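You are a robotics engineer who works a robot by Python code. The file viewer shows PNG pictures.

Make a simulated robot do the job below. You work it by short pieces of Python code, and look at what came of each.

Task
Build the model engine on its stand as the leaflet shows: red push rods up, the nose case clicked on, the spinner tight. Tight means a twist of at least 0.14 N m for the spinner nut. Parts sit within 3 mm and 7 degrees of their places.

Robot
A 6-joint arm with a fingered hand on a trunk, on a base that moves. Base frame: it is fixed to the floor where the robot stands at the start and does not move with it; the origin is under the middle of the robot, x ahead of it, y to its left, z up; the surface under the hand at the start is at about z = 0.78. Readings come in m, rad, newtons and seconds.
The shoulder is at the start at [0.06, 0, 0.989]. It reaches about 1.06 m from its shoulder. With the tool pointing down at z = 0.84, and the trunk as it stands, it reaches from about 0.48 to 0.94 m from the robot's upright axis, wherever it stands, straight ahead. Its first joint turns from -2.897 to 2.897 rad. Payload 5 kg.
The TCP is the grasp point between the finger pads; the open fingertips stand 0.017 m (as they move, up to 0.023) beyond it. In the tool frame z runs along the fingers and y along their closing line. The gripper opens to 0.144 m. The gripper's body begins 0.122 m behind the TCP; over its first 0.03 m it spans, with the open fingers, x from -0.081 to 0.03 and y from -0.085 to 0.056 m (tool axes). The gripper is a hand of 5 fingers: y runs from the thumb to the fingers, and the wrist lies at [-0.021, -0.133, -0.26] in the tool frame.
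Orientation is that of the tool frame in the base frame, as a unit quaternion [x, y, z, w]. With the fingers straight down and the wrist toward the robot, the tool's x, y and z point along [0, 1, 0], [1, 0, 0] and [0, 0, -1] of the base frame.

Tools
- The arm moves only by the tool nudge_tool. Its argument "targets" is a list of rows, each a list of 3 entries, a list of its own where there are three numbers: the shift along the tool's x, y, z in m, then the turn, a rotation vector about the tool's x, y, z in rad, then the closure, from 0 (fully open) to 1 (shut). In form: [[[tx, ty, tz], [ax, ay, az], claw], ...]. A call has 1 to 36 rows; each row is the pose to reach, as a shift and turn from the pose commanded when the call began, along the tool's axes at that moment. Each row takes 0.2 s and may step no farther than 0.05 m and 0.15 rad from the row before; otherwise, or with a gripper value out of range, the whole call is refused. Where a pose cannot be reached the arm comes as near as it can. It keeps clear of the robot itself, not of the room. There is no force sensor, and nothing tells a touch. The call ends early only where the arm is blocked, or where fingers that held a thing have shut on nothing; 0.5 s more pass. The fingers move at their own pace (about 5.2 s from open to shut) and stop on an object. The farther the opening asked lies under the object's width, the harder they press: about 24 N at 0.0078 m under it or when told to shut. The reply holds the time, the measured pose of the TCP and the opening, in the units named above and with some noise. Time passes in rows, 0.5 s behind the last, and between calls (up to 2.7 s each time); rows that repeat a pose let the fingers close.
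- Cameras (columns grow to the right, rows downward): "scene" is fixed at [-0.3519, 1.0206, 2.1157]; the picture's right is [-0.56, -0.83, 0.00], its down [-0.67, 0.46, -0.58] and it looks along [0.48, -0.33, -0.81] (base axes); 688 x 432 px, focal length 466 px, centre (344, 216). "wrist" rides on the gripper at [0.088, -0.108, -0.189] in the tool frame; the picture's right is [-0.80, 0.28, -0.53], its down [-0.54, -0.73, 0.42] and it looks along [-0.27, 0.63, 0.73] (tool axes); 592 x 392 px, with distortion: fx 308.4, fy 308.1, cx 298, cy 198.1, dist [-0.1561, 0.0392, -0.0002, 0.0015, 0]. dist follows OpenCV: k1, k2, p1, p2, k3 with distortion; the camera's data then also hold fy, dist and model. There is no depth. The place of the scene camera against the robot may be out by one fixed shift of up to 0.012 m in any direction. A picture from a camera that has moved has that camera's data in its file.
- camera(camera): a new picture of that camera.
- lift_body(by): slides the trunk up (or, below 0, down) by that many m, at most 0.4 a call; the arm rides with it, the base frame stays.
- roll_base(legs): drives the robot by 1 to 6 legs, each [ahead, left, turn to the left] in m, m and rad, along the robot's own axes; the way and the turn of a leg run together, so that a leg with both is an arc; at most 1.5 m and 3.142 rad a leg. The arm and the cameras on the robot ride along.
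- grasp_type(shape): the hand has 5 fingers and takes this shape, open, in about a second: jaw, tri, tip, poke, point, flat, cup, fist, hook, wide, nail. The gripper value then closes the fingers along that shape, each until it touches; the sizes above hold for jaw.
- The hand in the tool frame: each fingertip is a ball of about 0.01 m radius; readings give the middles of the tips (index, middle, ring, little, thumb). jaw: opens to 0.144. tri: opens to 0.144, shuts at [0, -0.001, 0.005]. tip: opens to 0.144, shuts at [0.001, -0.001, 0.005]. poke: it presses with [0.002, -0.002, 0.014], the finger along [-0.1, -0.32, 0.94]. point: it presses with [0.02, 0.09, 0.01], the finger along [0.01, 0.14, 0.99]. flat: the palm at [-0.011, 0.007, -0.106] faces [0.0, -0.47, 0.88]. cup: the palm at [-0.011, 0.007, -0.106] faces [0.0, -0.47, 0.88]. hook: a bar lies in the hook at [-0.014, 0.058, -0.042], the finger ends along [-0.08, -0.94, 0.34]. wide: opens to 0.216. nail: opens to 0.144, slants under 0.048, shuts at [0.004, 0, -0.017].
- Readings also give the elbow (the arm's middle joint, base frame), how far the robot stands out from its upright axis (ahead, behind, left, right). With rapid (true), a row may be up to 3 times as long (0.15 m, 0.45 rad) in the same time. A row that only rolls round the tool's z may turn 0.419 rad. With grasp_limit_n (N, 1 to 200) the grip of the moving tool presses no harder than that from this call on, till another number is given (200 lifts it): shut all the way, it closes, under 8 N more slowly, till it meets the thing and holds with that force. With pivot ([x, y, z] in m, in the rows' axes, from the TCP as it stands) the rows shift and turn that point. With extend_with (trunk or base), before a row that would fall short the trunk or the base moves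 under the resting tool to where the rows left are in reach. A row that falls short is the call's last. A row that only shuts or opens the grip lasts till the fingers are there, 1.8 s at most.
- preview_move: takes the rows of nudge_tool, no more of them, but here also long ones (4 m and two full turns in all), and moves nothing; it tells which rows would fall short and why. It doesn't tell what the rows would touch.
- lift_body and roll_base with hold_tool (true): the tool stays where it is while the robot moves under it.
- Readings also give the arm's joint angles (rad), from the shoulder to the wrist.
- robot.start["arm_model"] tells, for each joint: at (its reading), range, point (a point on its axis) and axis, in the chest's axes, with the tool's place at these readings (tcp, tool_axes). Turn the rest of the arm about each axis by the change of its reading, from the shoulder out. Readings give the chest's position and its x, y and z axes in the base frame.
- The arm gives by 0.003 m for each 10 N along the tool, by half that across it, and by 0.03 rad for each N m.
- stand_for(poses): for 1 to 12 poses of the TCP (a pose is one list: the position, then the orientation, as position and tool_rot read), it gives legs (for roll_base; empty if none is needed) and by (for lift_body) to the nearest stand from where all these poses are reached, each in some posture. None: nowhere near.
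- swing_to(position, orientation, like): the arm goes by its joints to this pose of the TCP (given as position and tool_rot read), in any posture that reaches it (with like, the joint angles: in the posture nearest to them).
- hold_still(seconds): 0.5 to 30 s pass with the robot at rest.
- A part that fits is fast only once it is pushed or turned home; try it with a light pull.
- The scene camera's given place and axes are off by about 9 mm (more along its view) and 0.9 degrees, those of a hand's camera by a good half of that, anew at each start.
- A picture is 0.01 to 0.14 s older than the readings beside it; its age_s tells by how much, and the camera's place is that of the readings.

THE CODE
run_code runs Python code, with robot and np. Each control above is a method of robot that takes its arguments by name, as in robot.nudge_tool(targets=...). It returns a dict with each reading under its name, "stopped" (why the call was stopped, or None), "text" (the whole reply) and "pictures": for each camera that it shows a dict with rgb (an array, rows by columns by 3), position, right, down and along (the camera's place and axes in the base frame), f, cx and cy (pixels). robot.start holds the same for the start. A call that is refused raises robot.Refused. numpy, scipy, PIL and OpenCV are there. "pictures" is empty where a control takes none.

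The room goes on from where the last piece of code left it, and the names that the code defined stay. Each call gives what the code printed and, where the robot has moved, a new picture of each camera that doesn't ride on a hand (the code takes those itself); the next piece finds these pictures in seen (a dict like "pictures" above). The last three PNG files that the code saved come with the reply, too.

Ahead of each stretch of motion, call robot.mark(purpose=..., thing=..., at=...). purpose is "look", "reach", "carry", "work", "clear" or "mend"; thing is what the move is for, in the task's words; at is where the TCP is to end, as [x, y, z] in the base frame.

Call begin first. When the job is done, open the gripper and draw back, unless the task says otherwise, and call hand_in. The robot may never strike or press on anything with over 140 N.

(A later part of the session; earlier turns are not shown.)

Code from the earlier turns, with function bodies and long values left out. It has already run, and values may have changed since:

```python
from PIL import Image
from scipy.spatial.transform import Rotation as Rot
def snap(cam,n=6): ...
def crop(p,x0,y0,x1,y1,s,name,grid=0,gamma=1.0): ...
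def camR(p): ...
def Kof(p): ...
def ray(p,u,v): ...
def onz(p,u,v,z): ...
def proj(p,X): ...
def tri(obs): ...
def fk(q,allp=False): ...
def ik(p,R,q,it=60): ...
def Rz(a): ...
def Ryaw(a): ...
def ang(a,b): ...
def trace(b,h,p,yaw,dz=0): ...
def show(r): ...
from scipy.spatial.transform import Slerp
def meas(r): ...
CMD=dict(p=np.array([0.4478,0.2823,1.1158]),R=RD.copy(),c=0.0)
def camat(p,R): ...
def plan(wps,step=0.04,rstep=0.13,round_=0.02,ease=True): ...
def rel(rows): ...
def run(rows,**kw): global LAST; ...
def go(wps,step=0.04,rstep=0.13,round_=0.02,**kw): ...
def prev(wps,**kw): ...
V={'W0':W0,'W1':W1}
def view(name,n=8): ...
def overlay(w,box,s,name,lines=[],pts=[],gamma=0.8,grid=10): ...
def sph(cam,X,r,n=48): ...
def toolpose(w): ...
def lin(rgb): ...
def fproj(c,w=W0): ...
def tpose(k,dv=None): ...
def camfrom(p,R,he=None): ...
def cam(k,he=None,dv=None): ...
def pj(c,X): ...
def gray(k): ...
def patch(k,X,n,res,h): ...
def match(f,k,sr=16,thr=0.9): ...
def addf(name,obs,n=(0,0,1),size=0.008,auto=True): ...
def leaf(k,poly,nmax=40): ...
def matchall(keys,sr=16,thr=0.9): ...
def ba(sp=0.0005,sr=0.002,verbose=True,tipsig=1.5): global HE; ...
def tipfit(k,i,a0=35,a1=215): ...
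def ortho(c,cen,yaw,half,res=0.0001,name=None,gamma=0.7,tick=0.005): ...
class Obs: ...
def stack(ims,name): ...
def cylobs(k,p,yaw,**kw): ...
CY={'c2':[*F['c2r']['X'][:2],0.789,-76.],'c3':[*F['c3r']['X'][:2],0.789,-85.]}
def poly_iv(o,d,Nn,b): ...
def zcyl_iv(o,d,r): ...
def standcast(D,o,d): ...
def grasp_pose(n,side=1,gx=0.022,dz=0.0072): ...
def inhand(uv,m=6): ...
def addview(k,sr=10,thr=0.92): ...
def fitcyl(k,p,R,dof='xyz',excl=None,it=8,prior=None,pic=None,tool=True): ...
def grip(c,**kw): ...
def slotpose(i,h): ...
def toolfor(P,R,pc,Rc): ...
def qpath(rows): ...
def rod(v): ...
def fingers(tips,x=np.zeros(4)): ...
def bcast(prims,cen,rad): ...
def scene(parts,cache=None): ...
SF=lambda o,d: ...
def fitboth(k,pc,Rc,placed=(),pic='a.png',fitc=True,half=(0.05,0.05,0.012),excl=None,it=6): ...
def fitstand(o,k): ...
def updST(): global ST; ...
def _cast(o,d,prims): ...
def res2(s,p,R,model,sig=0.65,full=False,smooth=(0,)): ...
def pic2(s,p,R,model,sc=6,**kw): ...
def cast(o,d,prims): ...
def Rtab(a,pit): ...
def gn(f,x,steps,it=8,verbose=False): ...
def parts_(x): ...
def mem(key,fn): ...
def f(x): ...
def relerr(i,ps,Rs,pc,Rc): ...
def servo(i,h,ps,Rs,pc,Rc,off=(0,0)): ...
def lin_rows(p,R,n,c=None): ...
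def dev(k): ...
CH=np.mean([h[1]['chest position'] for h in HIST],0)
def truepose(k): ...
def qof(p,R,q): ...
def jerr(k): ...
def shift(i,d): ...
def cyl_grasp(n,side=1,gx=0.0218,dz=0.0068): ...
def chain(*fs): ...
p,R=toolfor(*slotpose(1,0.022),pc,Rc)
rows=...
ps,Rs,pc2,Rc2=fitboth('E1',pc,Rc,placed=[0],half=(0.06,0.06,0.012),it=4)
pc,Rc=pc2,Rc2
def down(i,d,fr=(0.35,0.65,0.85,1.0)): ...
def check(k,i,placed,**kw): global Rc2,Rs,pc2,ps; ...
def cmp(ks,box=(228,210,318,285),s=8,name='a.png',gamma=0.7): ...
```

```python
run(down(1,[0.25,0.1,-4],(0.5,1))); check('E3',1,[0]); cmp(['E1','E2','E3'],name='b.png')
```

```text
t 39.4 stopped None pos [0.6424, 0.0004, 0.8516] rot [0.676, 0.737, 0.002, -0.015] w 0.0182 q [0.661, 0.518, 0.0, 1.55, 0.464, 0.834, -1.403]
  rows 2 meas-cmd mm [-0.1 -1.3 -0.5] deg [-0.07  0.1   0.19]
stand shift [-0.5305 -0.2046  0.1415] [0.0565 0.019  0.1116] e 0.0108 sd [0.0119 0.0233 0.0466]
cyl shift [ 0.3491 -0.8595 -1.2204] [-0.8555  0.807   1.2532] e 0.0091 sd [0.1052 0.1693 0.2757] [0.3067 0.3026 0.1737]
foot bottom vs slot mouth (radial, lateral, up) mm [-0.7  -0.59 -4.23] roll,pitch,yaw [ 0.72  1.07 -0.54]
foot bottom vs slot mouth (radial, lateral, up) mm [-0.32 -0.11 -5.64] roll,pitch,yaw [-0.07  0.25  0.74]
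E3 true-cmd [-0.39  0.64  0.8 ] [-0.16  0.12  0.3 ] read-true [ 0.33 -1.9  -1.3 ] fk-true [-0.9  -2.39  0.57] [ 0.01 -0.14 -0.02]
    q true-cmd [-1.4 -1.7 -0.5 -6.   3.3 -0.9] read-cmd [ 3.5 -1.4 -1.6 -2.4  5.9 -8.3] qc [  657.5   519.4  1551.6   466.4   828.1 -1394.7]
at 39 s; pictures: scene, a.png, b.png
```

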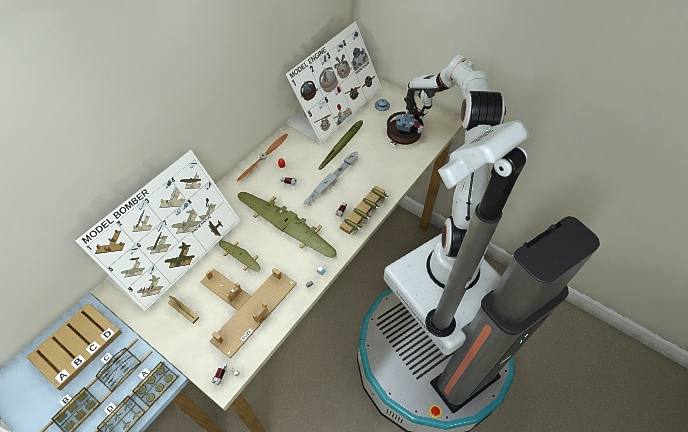

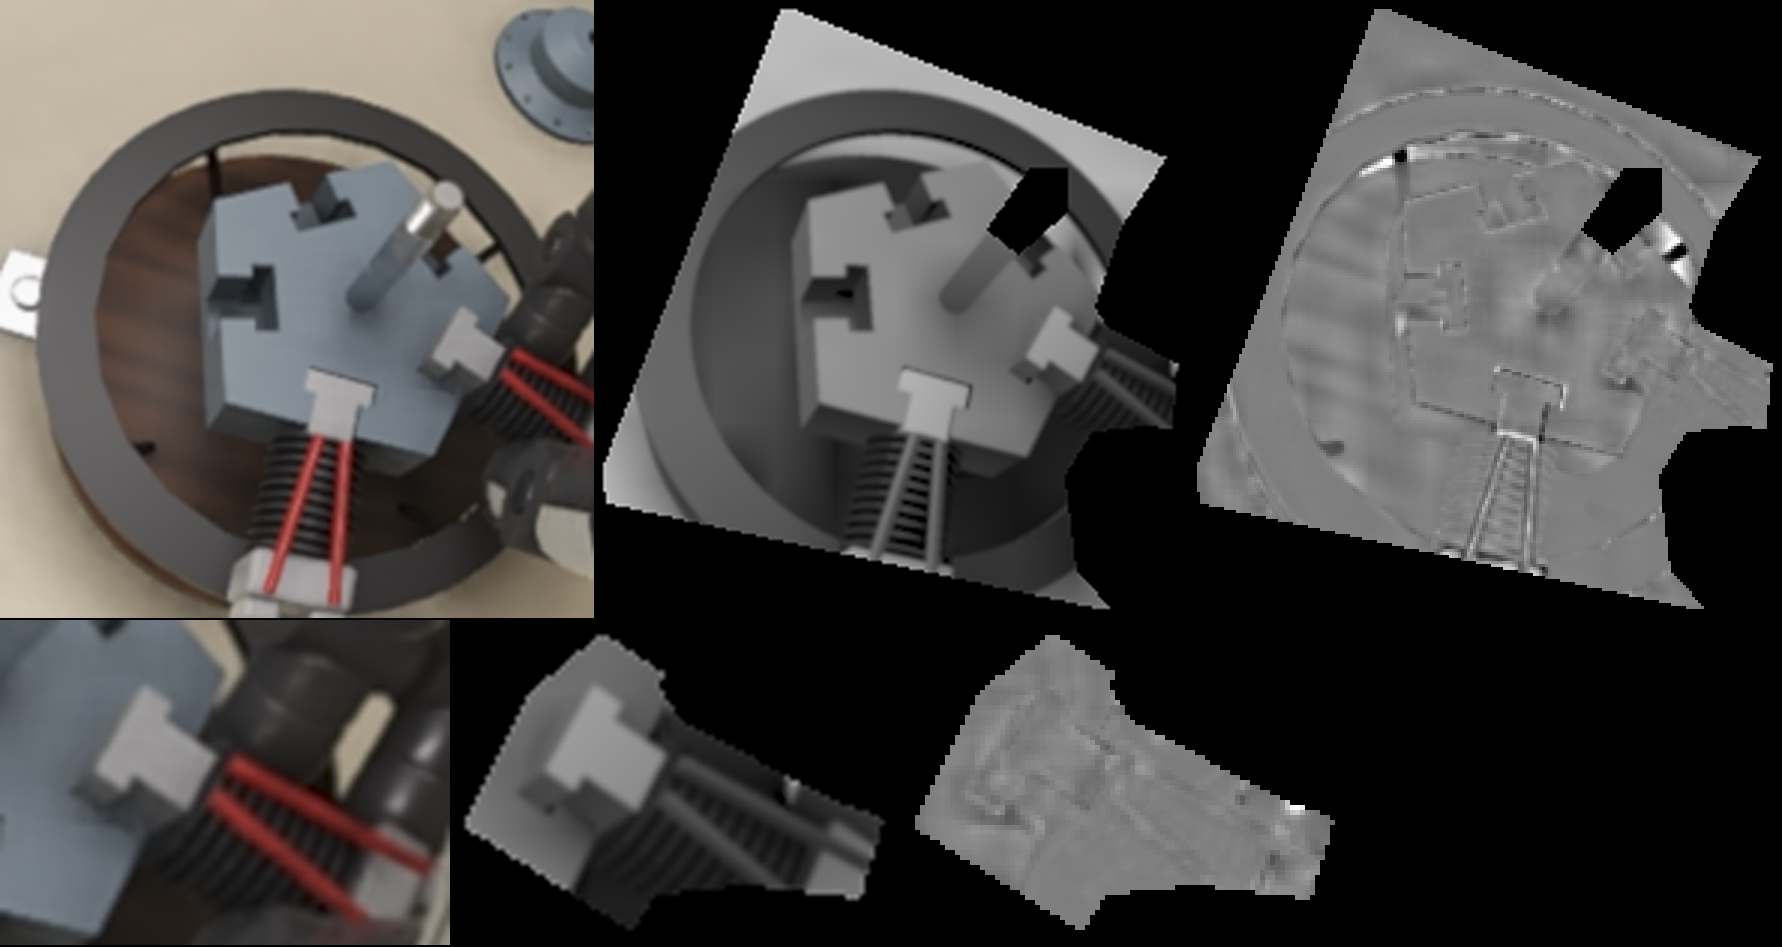

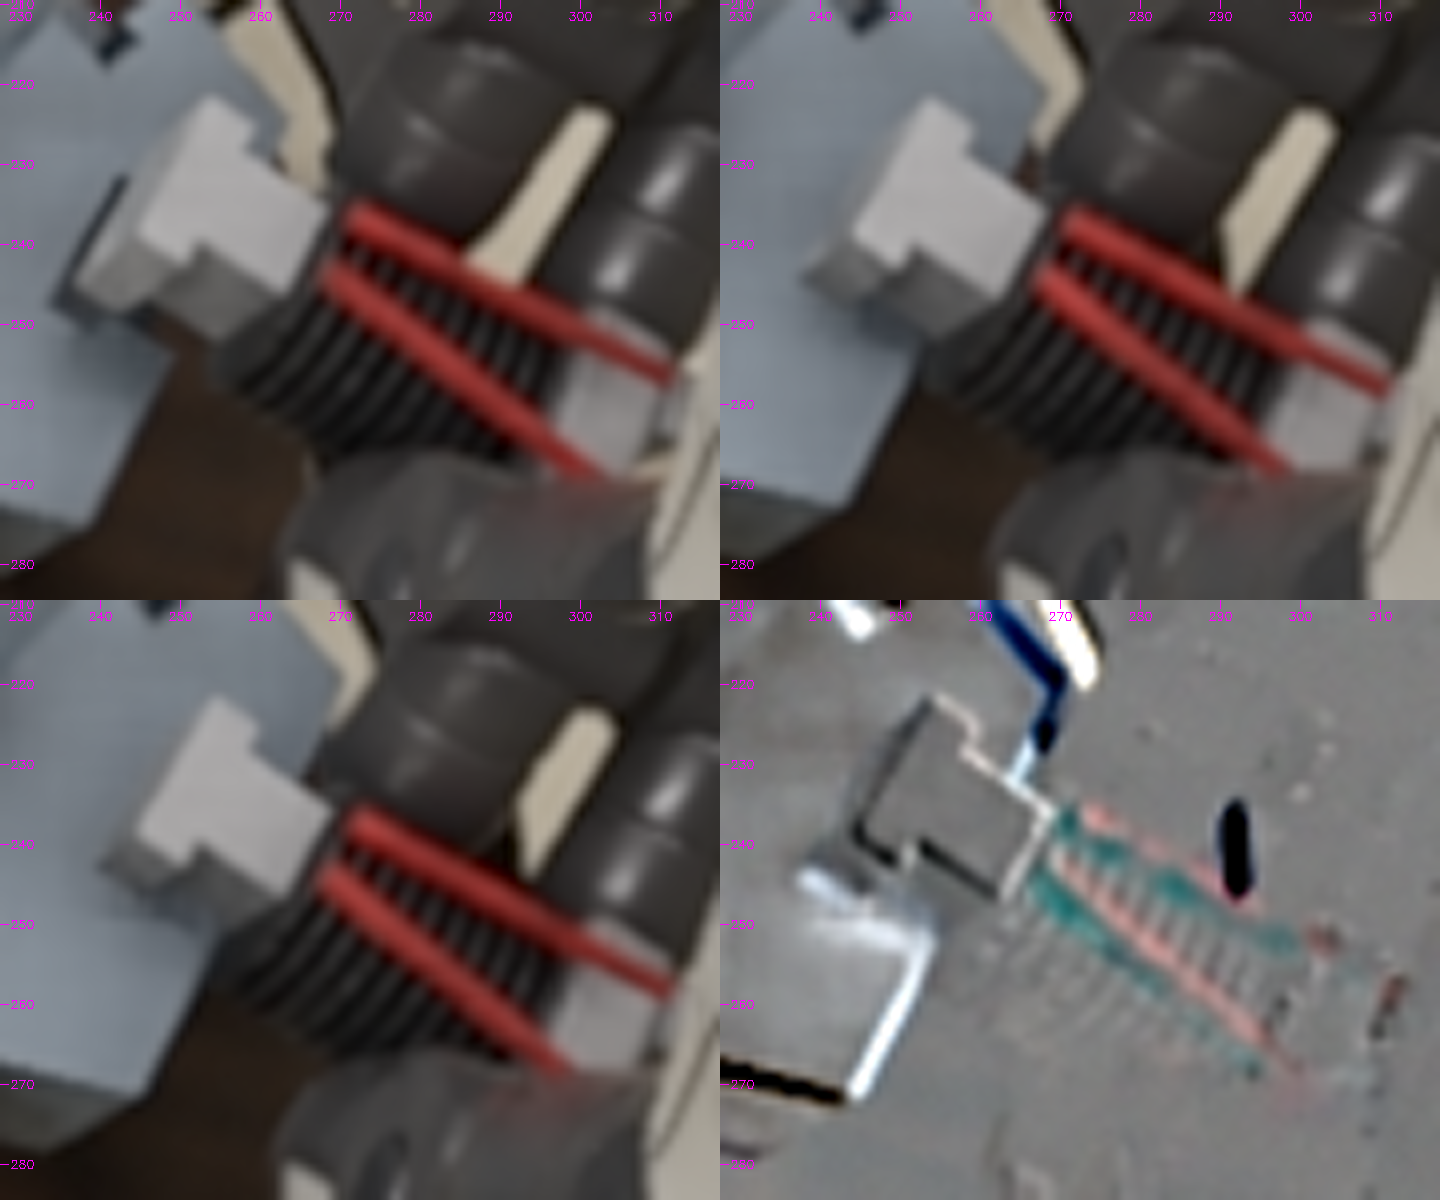

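```python
run(down(1,[0.45,0.15,-12.0],(0.2,0.45,0.7,0.88,1))); check('E4',1,[0]); cmp(['E3','C6','E4'],name='b.png')
```

```text
t 40.7 stopped None pos [0.6439, 0.0009, 0.8421] rot [0.676, 0.737, 0.002, -0.014] w 0.018 q [0.66, 0.534, 0.0, 1.555, 0.485, 0.813, -1.415]
  rows 5 meas-cmd mm [ 1.3 -0.3  2. ] deg [-0.15  0.01  0.19]
stand shift [-0.2285 -0.4583  0.169 ] [ 0.0515  0.0295 -0.0383] e 0.0113 sd [0.0116 0.0259 0.0506]
cyl shift [-0.0383 -0.3512  0.1457] [-0.0088 -0.3355  1.2841] e 0.0087 sd [0.1192 0.2287 0.318 ] [0.4755 0.3455 0.2012]
foot bottom vs slot mouth (radial, lateral, up) mm [ -0.14   0.43 -16.43] roll,pitch,yaw [ 0.03 -0.13 -0.66]
foot bottom vs slot mouth (radial, lateral, up) mm [ -0.24   0.51 -16.22] roll,pitch,yaw [0.03 0.23 0.62]
E4 true-cmd [-0.03  1.03  2.23] [-0.18  0.03  0.18] read-true [ 1.3  -1.35 -0.24] fk-true [-0.08 -2.75 -0.17] [ 0.03 -0.06  0.01]
    q true-cmd [-2.2 -4.8  1.1 -5.5  1.5  2.5] read-cmd [ 2.  -0.4 -4.9 -5.   5.8 -2.7] qc [  658.    534.4  1559.9   490.    807.2 -1412.3]
at 41 s; pictures: scene, a.png, b.png
```

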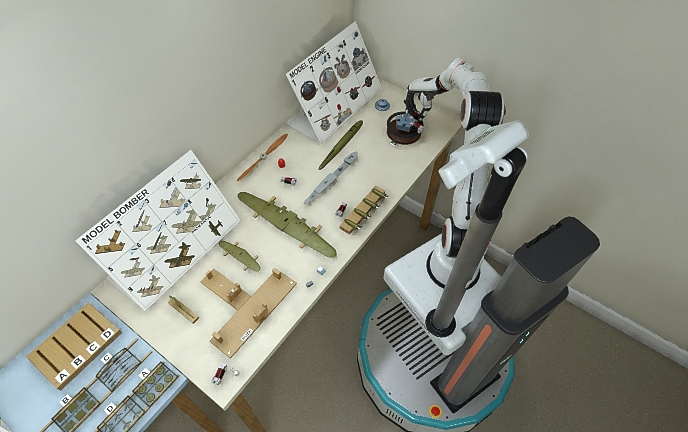

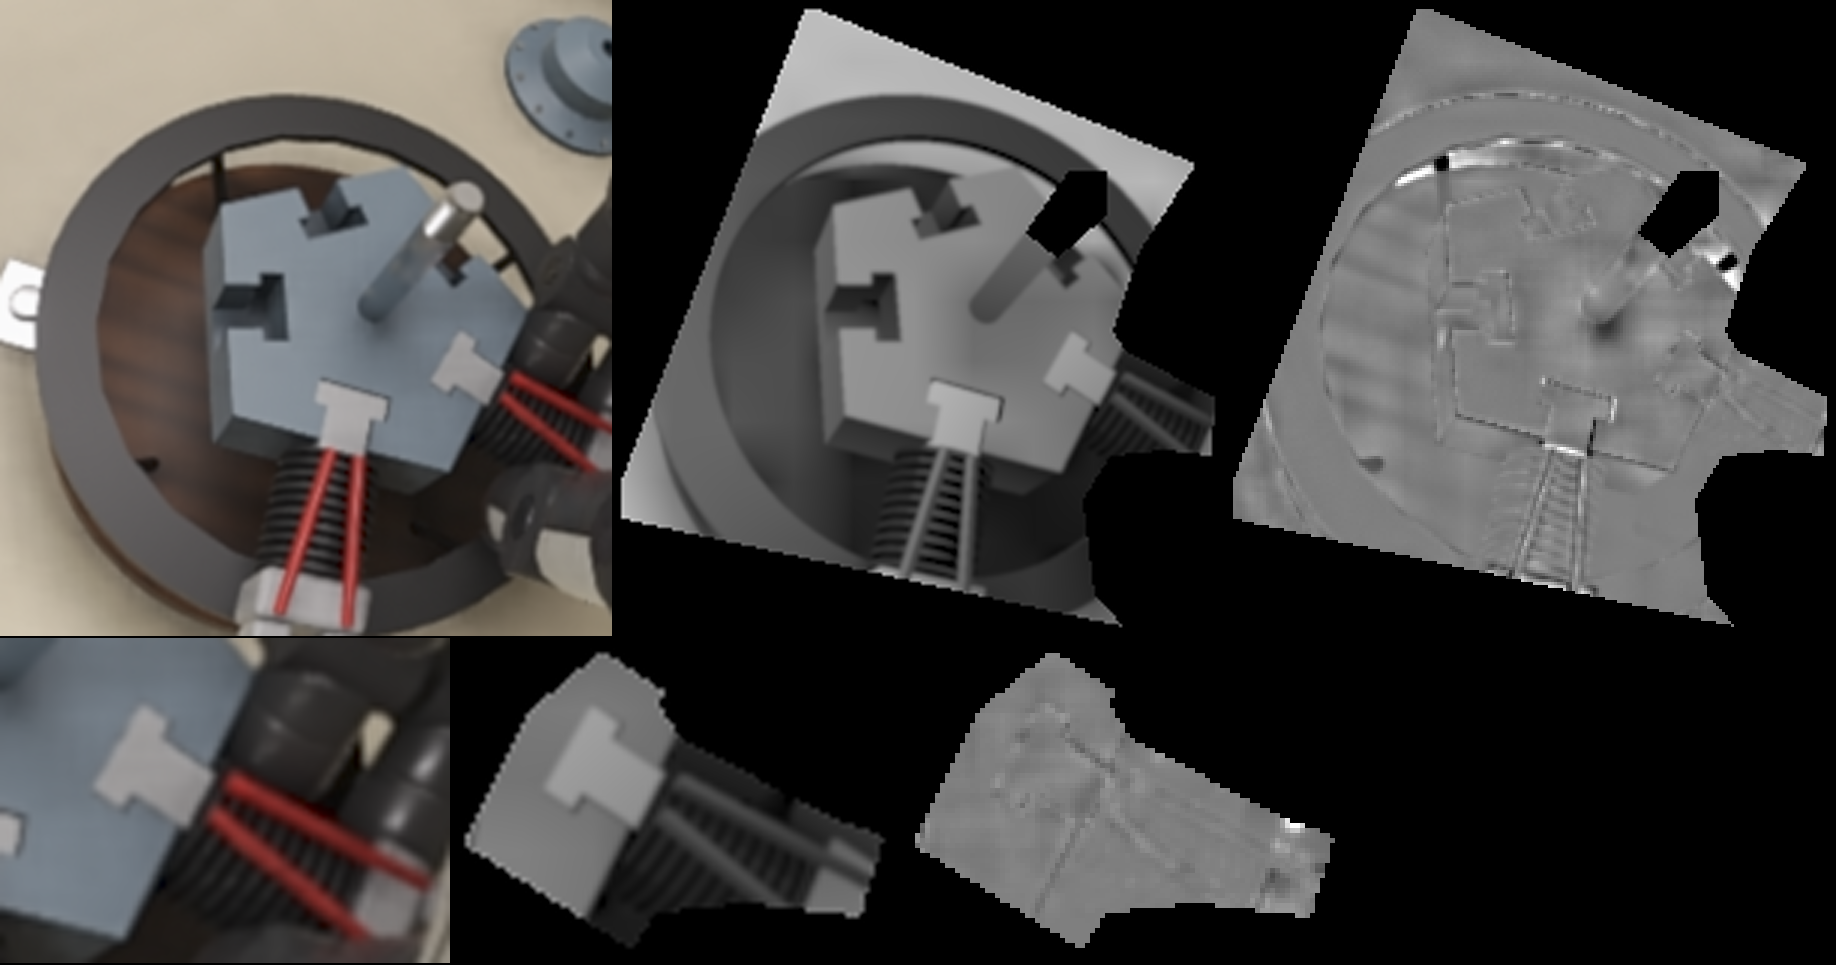

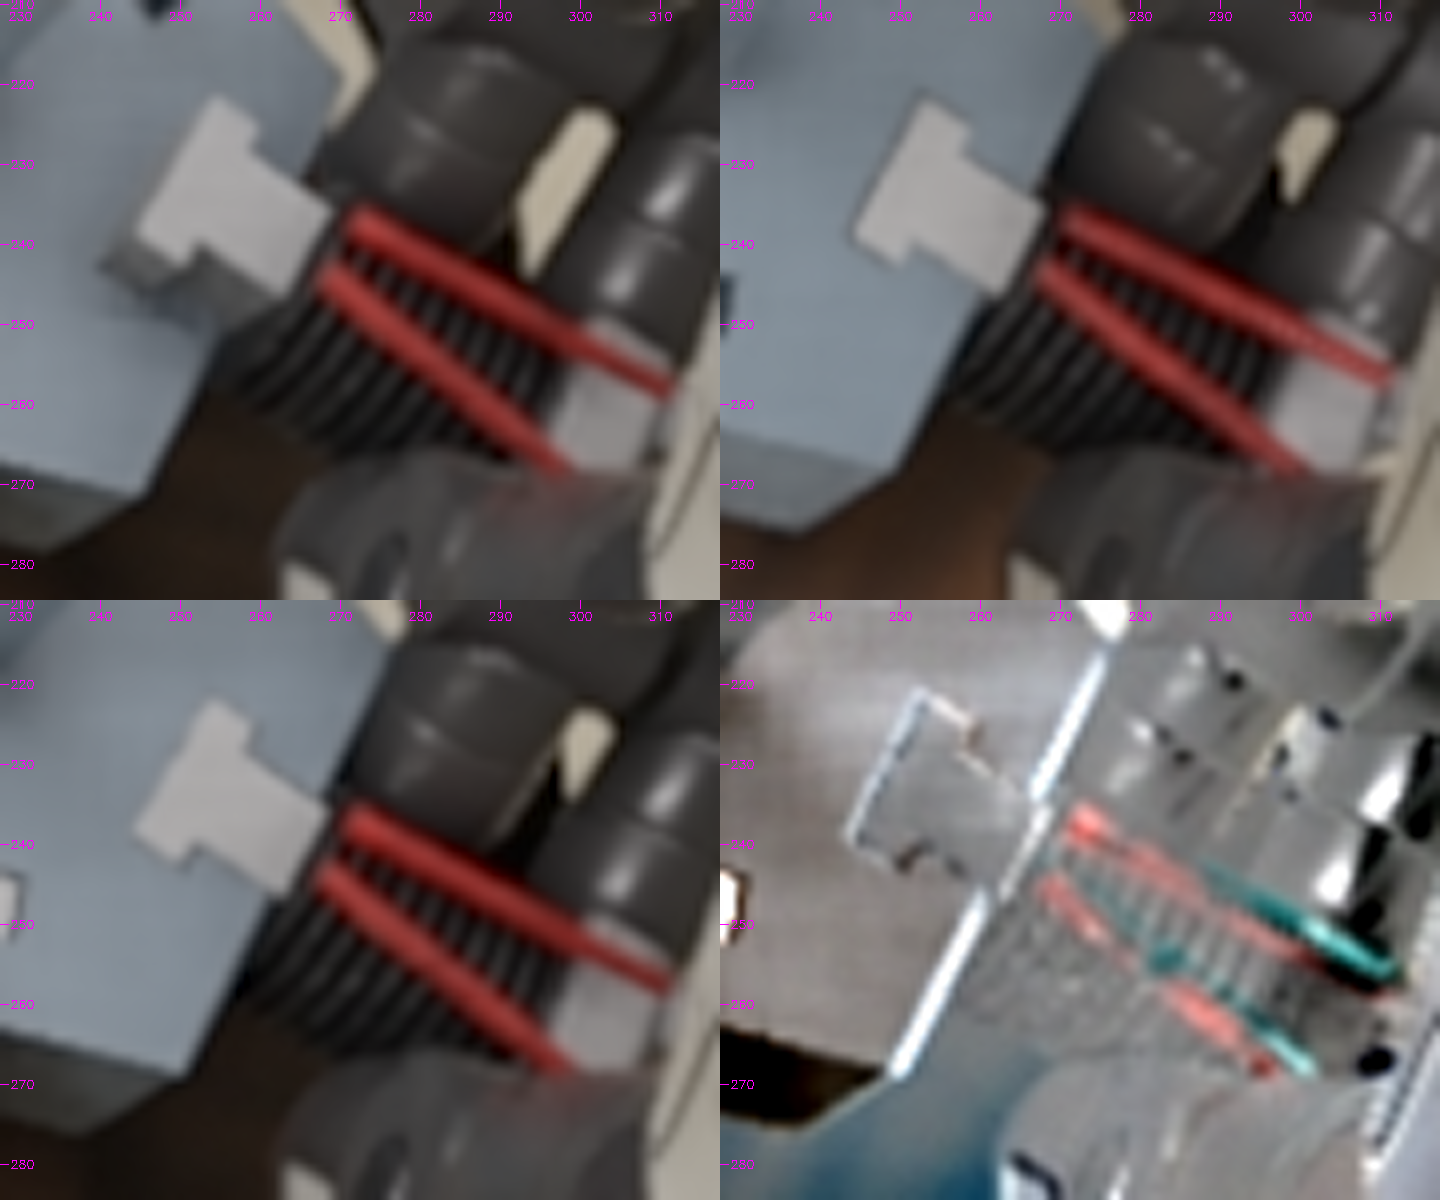

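```python
robot.mark(purpose='clear',thing='second cylinder',at=shift(1,[0,0,85]).tolist())
run(chain(lambda:[(CMD['p'],CMD['R'],0.72)],lambda:plan([(shift(1,[2,0,30]),None,0.70),(shift(1,[2,0,85]),None,0.70)],step=0.028))); view('E5',12)
p,R,pn,Rn=cyl_grasp('c1',gx=0.0212); print(p)
rows=plan([([0.64,0.10,0.945],None,0.7),(p+[0,0,0.11],R,0.7),(p+[0,0,0.03],R,0.7)],step=0.042); print(np.round(qpath(rows)[[0,-1]],2),qpath(rows)[:,-1].max())
robot.mark(purpose='reach',thing='third cylinder',at=p.tolist())
run(rows); view('F1',12); dev('F1')
crop(V['E5'],0,0,592,392,2,'a.png',50);crop(V['F1'],0,0,592,392,2,'b.png',50);
```

```text
t 43.4 stopped None pos [0.6449, -0.0014, 0.9235] rot [0.676, 0.737, 0.002, -0.015] w 0.0429 q [0.661, 0.459, 0.0, 1.456, 0.33, 0.981, -1.316]
  rows 7 meas-cmd mm [ 2.2 -0.6 -1.6] deg [-0.07  0.1   0.19]
[0.6594 0.5692 0.7976]
[[ 0.64  0.43  0.    1.5   0.33  0.96 -1.29  0.  ]
 [-0.58  0.58  0.    1.53 -1.09  1.23  1.44  0.  ]] 5.034139562186497e-06
t 48.2 stopped None pos [0.6595, 0.5681, 0.8292] rot [0.927, 0.375, -0.001, -0.002] w 0.0429 q [-0.572, 0.562, 0.0, 1.545, -1.086, 1.213, 1.438]
  rows 18 meas-cmd mm [ 0.1 -1.1  1.6] deg [0.17 0.19 0.06]
F1 cam-cmd mm [-0.34 -0.3   2.36] deg [0.16 0.12 0.19]
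at 48 s; pictures: scene, a.png, b.png
```

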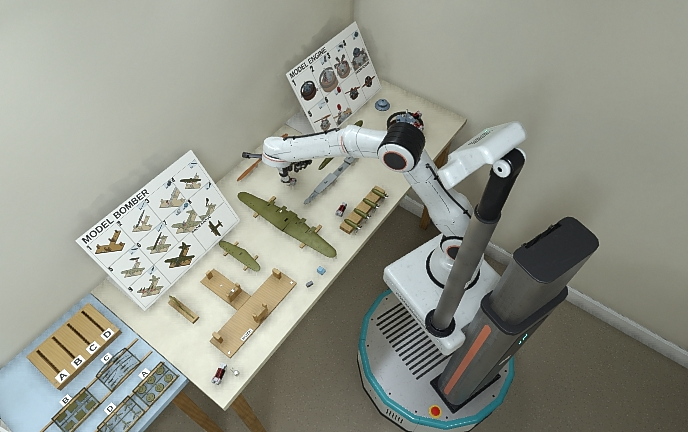

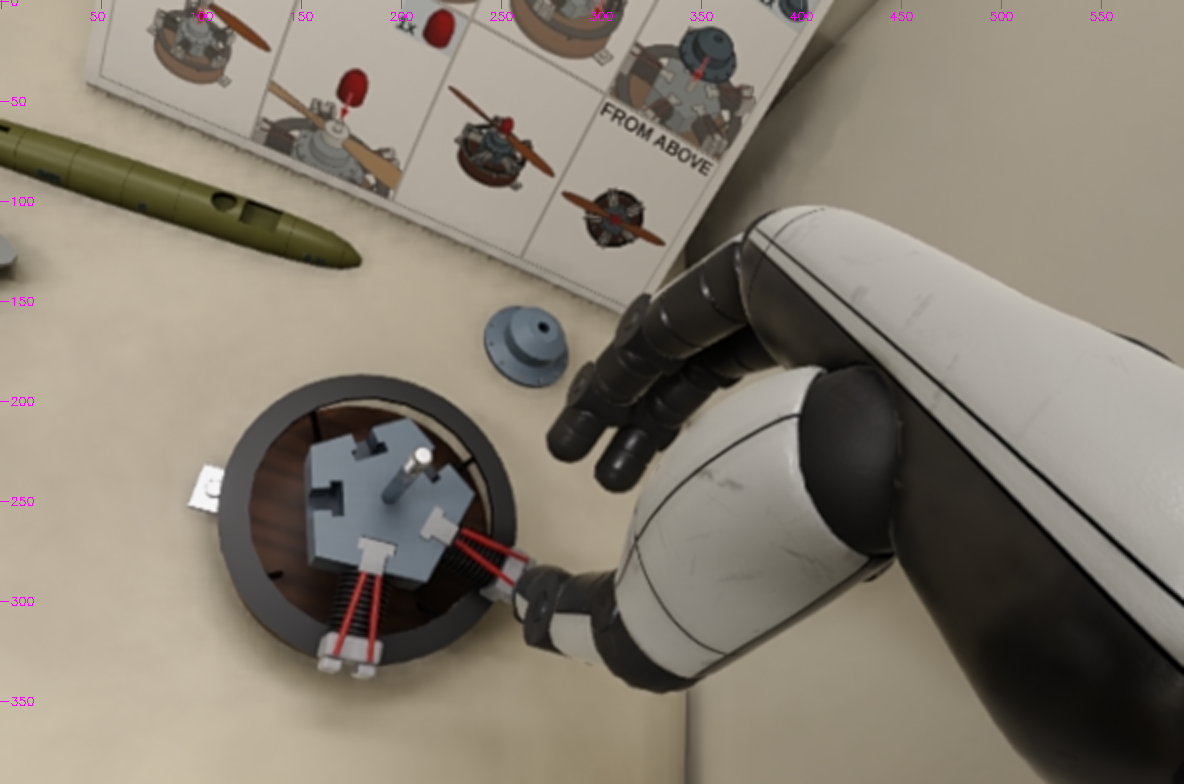

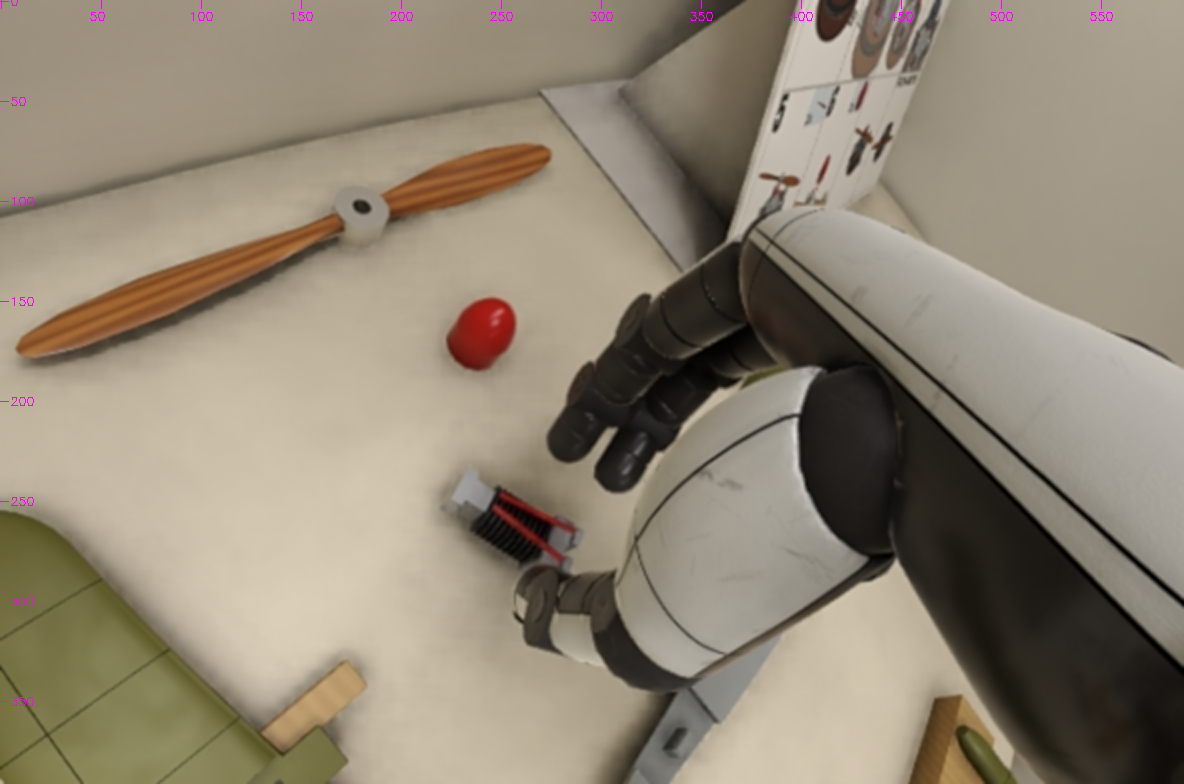

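```python
tp,tR=tpose('F1'); pc0=tR.T@(np.array(CY['c1'][:3])-tp); Rc0=tR.T@Rtab(CY['c1'][3],1); print(pc0*1000)
OPENEX=[[(250,290),(264,279),(303,278),(312,250),(330,220),(400,220),(400,350),(255,335)]]
pc,Rc=fitcyl('F1',pc0,Rc0,excl=OPENEX,pic='a.png',prior=[0.003,0.003,0.0005,1,1,3])
print(tp+tR@pc,CY['c1'])
```

```text
[21.6281  0.8273 39.1716]
cyl in tool mm [24.4987  1.0895 38.6142] axis [-0.9977 -0.054  -0.0419] up [ 0.0423 -0.0063 -0.9991] e 0.0114 sd [0.08 0.13 0.24] [0.27 0.23 0.13]
[0.6773 0.5853 0.7914] [np.float64(0.6750702295416922), np.float64(0.5835278224358079), np.float64(0.7908412704369008), np.float64(-138.4129295546276)]
at 48 s; pictures: a.png
```

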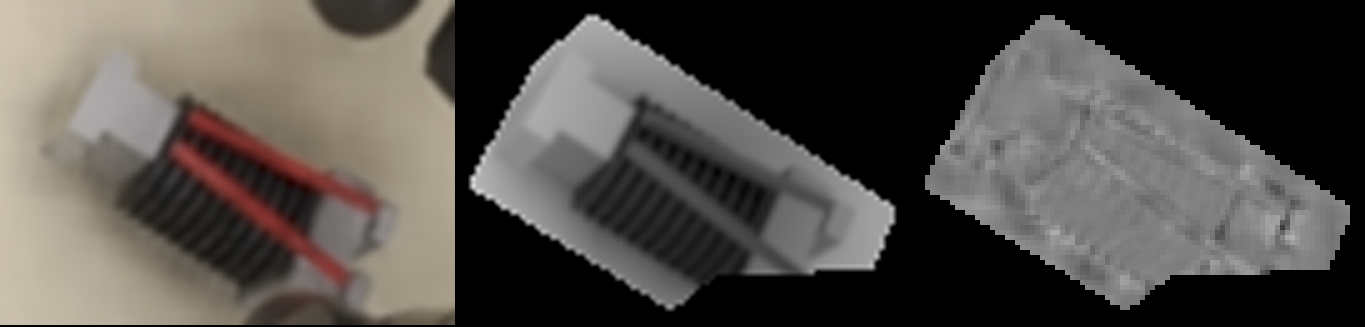

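```python
p=CMD['p']+CMD['R']@np.array([0.0030,0.0008,0.0312])
def down_to(p,R=None,fr=(0.3,0.65,0.9,1.0),c=None):
    a=CMD['p']; R=CMD['R'] if R is None else R; sl=Slerp([0,1],Rot.from_matrix([CMD['R'],R])); c=CMD['c'] if c is None else c
    return [(np.r_[a[:2]+(p-a)[:2]*min(1,2*s),a[2]+(p-a)[2]*s],CMD['R'] if R is CMD['R'] else sl(min(1,2*s)).as_matrix(),CMD['c']+(c-CMD['c'])*s) for s in fr]
run(down_to(p)+[(p,CMD['R'],1.0)]); view('F2',12); print(LAST['fingertips'])
pc,Rc=fitcyl('F2',pn,Rn,pic='a.png')
```

```text
t 51.2 stopped None pos [0.6622, 0.5696, 0.7983] rot [0.927, 0.375, -0.001, -0.002] w 0.0163 q [-0.571, 0.613, 0.0, 1.55, -1.094, 1.164, 1.497]
  rows 5 meas-cmd mm [ 0.1 -1.1  1.9] deg [0.17 0.19 0.06]
[[0.0125, 0.0151, 0.0066], [-0.0119, 0.0167, 0.0048], [-0.035, -0.0098, -0.0854], [-0.051, -0.0096, -0.0951], [-0.0003, -0.0233, 0.0043]]
cyl in tool mm [17.9733  3.8442 13.982 ] axis [-0.9915 -0.0306 -0.1261] up [ 0.1275 -0.0502 -0.9906] e 0.0175 sd [0.27 0.47 0.85] [0.86 0.67 0.54]
at 51 s; pictures: scene, a.png
```

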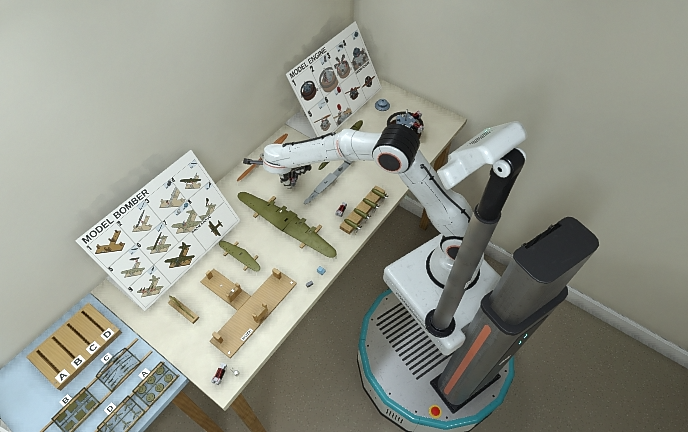

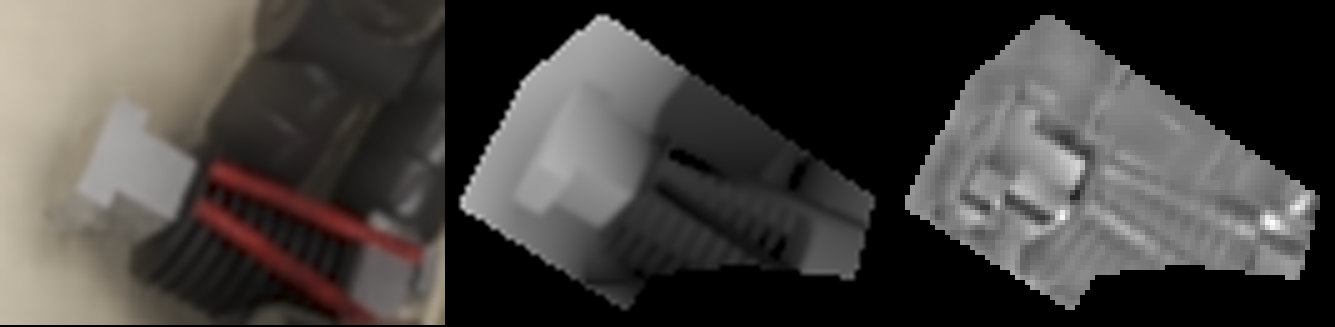

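```python
TH3=[(256,284),(266,270),(285,268),(308,271),(313,245),(330,220),(400,220),(400,350),(255,335)]
pc,Rc=fitcyl('F2',pn+[0,-0.004,0],Rn,pic='a.png',excl=[TH3]); print(fk(np.array(LAST['joint angles']))[0]+CH)
cmp(['B3','D2','F2'],box=(225,200,325,320),s=6,name='b.png')
```

```text
cyl in tool mm [21.8548 -5.0088  6.3907] axis [-0.9989  0.0236 -0.0413] up [ 0.0404 -0.0386 -0.9984] e 0.0102 sd [0.19 0.29 0.5 ] [0.42 0.4  0.2 ]
[0.6609 0.5663 0.7986]
at 51 s; pictures: a.png, b.png
```

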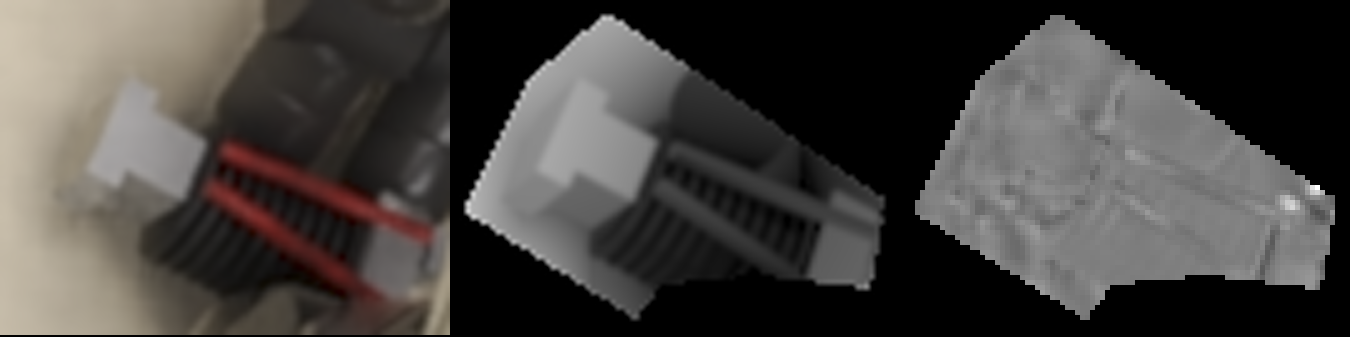

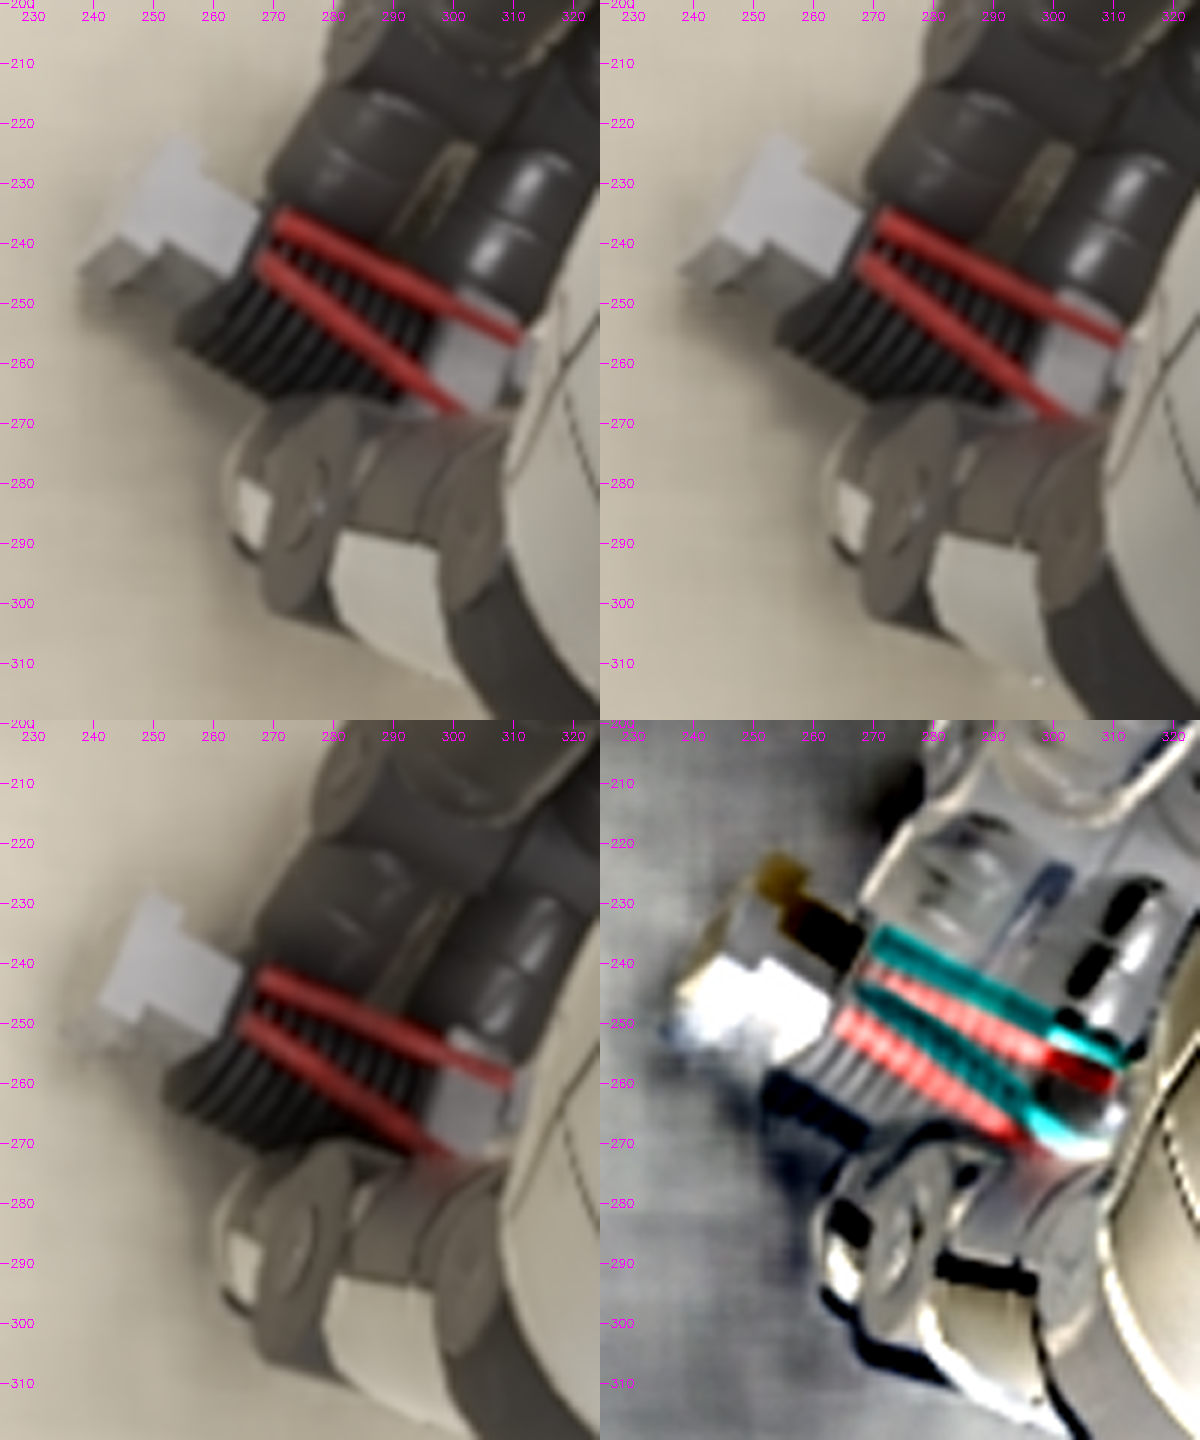

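```python
pt,Rt=toolfor(*slotpose(4,0.0),pn,Rn)
robot.mark(purpose='carry',thing='third cylinder',at=pt.tolist())
go([(CMD['p']+[0,0,0.045],None,1)],step=0.02); view('F3',16); print(LAST['fingertips'])
cmp(['D2','F2','F3'],box=(225,200,325,320),s=6,name='b.png')
```

```text
t 52.6 stopped None pos [0.6607, 0.5681, 0.8429] rot [0.927, 0.376, -0.001, -0.002] w 0.0159 q [-0.571, 0.553, 0.0, 1.524, -1.084, 1.239, 1.403]
  rows 5 meas-cmd mm [-1.4 -2.6  1.5] deg [0.17 0.19 0.17]
[[0.0125, 0.0151, 0.0066], [-0.0119, 0.0167, 0.0048], [-0.0368, -0.007, -0.0931], [-0.0529, -0.0075, -0.0995], [-0.0003, -0.0233, 0.0043]]
at 53 s; pictures: scene, b.png
```

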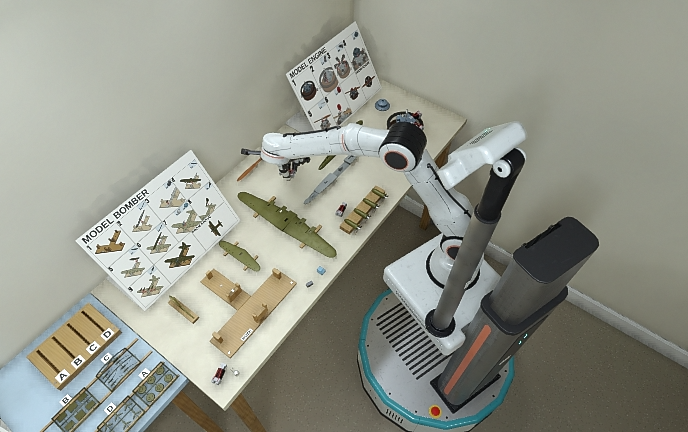

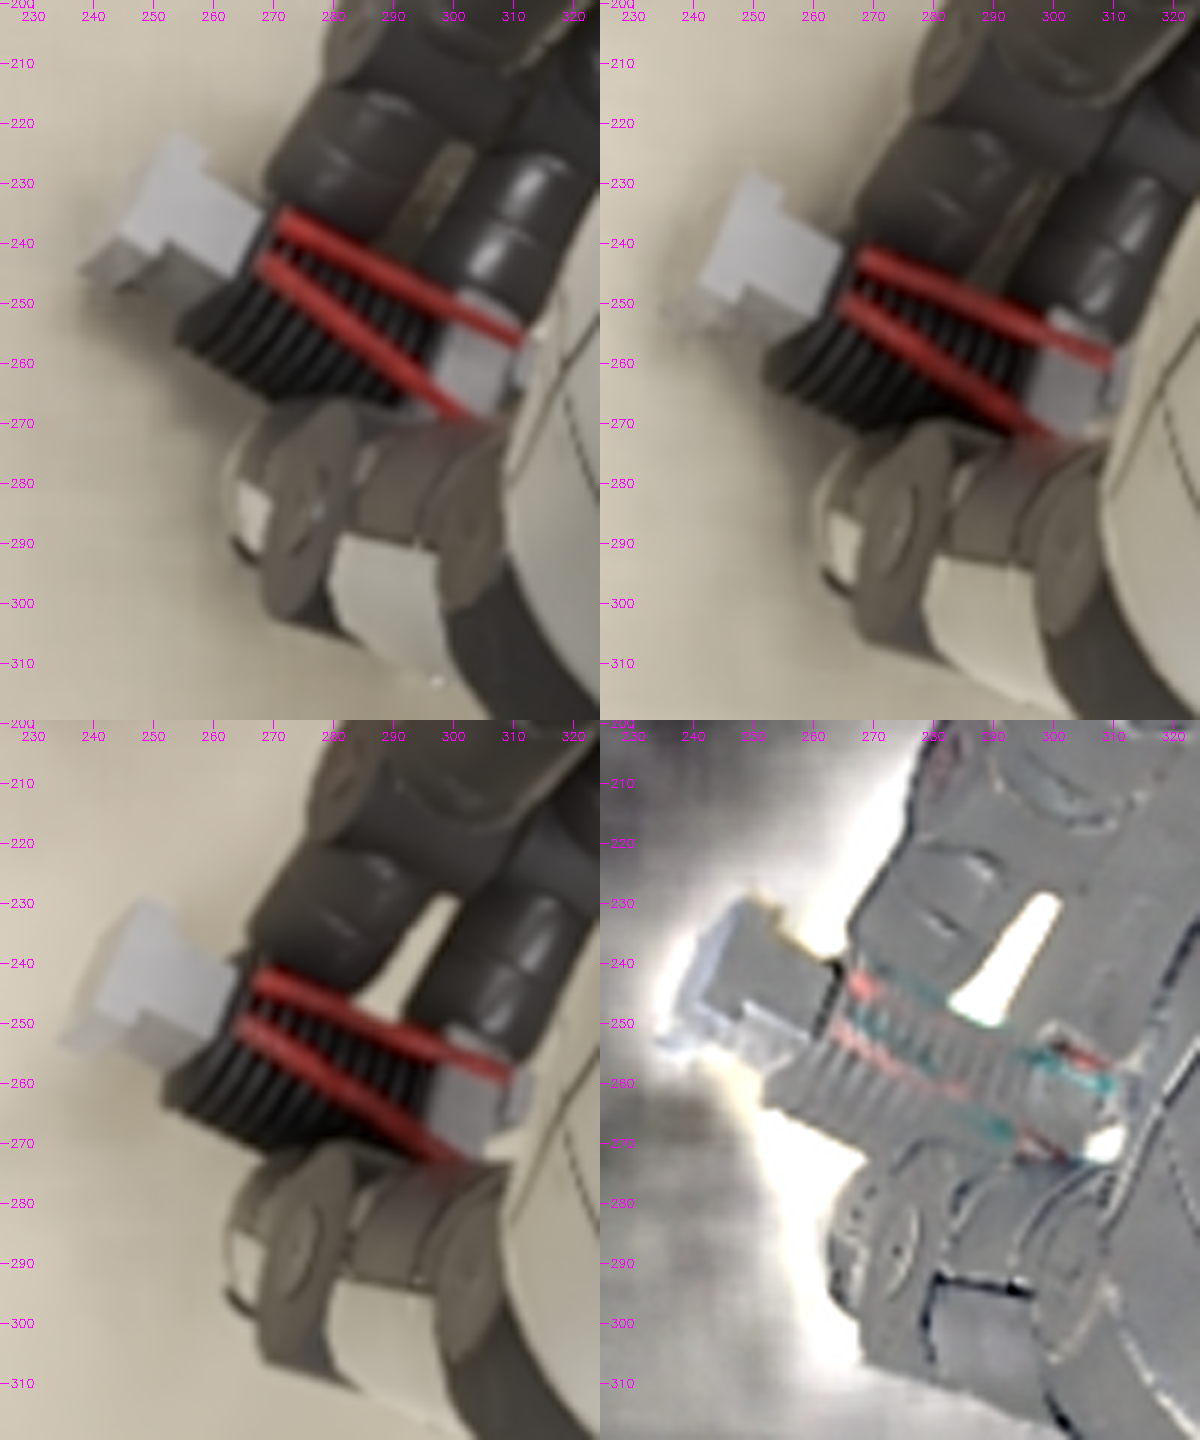

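```python
pc,Rc=fitcyl('F3',pc,Rc,excl=[TH3])
p,R=toolfor(*slotpose(4,0.022),pc,Rc); print(p)
wps=[([0.65,0.54,0.90],None,1),([p[0]-0.003,p[1]+0.03,0.925],R,1),(p+[0,0,0.025],R,1),(p,R,1)]
rows=plan(wps,step=0.033); q=qpath(rows); print(np.round(q[[0,-1]],2),q[:,-1].max()); prev(wps,step=0.033)
```

```text
cyl in tool mm [21.8906 -5.4201  6.6762] axis [-0.9975  0.0357 -0.0607] up [ 0.0599 -0.0237 -0.9979] e 0.0102 sd [0.09 0.15 0.29] [0.25 0.18 0.13]
[0.6002 0.1012 0.8636]
[[-0.57  0.54  0.    1.52 -1.09  1.26  1.39  0.  ]
 [ 0.19  0.66  0.    1.3  -1.11  1.95  1.8   0.  ]] 2.62350959199131e-06
every row is in reach
fingertips at the last pose, as now bent (base frame): [[0.595, 0.082, 0.858], [0.58, 0.101, 0.858], [0.58, 0.137, 0.954], [0.57, 0.151, 0.96], [0.619, 0.114, 0.86]]
at 53 s; pictures: scene
```

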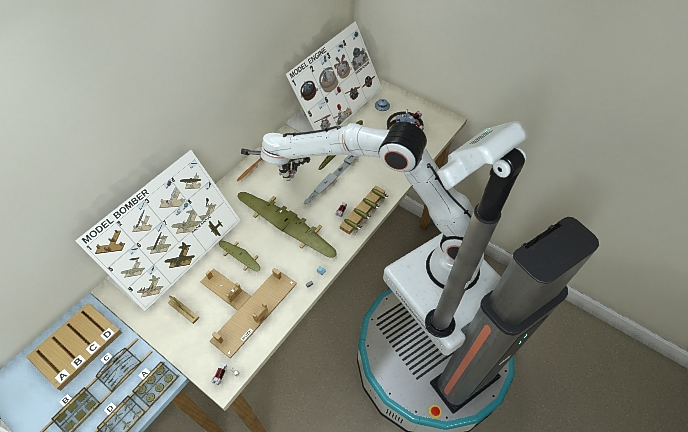

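```python
run(rows)
HEX3=[(256,284),(266,270),(285,268),(308,271),(313,252),(298,247),(270,234),(265,228),(275,198),(300,160),(400,160),(400,380),(290,345),(260,315)]
check('G1',4,[0,1],excl=HEX3); print(LAST['fingertips']); crop(V['G1'],0,0,592,392,2,'b.png',50);
```

```text
t 57.0 stopped None pos [0.6028, 0.0963, 0.8647] rot [0.89, -0.455, 0.032, 0.004] w 0.0152 q [0.192, 0.66, 0.0, 1.295, -1.115, 1.955, 1.791]
  rows 20 meas-cmd mm [ 2.6 -4.9  1.1] deg [-0.09  0.05 -0.12]
stand shift [ 1.8174 -1.347   0.664 ] [ 0.0432 -0.1302 -0.0478] e 0.008 sd [0.0123 0.0153 0.0334]
cyl shift [ 0.6425 -0.0088 -1.0641] [-0.0533  1.353   0.6599] e 0.0086 sd [0.1491 0.2396 0.4201] [0.3893 0.297  0.1566]
foot bottom vs slot mouth (radial, lateral, up) mm [-4.21  3.94  8.85] roll,pitch,yaw [ 0.06  1.36 -0.7 ]
foot bottom vs slot mouth (radial, lateral, up) mm [-3.46  3.75  7.47] roll,pitch,yaw [ 0.    0.03 -0.  ]
G1 true-cmd [-0.83 -5.03  1.25] [-0.02 -0.01 -0.  ] read-true [ 3.43  0.11 -0.18] fk-true [ 1.03 -0.4   0.  ] [ 0.08 -0.06  0.02]
    q true-cmd [ 7.8 -1.  -1.5 -2.5 -1.9 -6.3] read-cmd [ 8.8  1.3 -5.9 -1.8 -1.4 -8.7] qc [  183.2   658.7  1300.9 -1113.2  1956.4  1799.7]
[[0.0135, 0.0157, 0.0059], [-0.0124, 0.0167, 0.0048], [-0.035, -0.0057, -0.0928], [-0.0537, -0.008, -0.1005], [-0.0003, -0.0233, 0.0043]]
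at 57 s; pictures: scene, b.png
```

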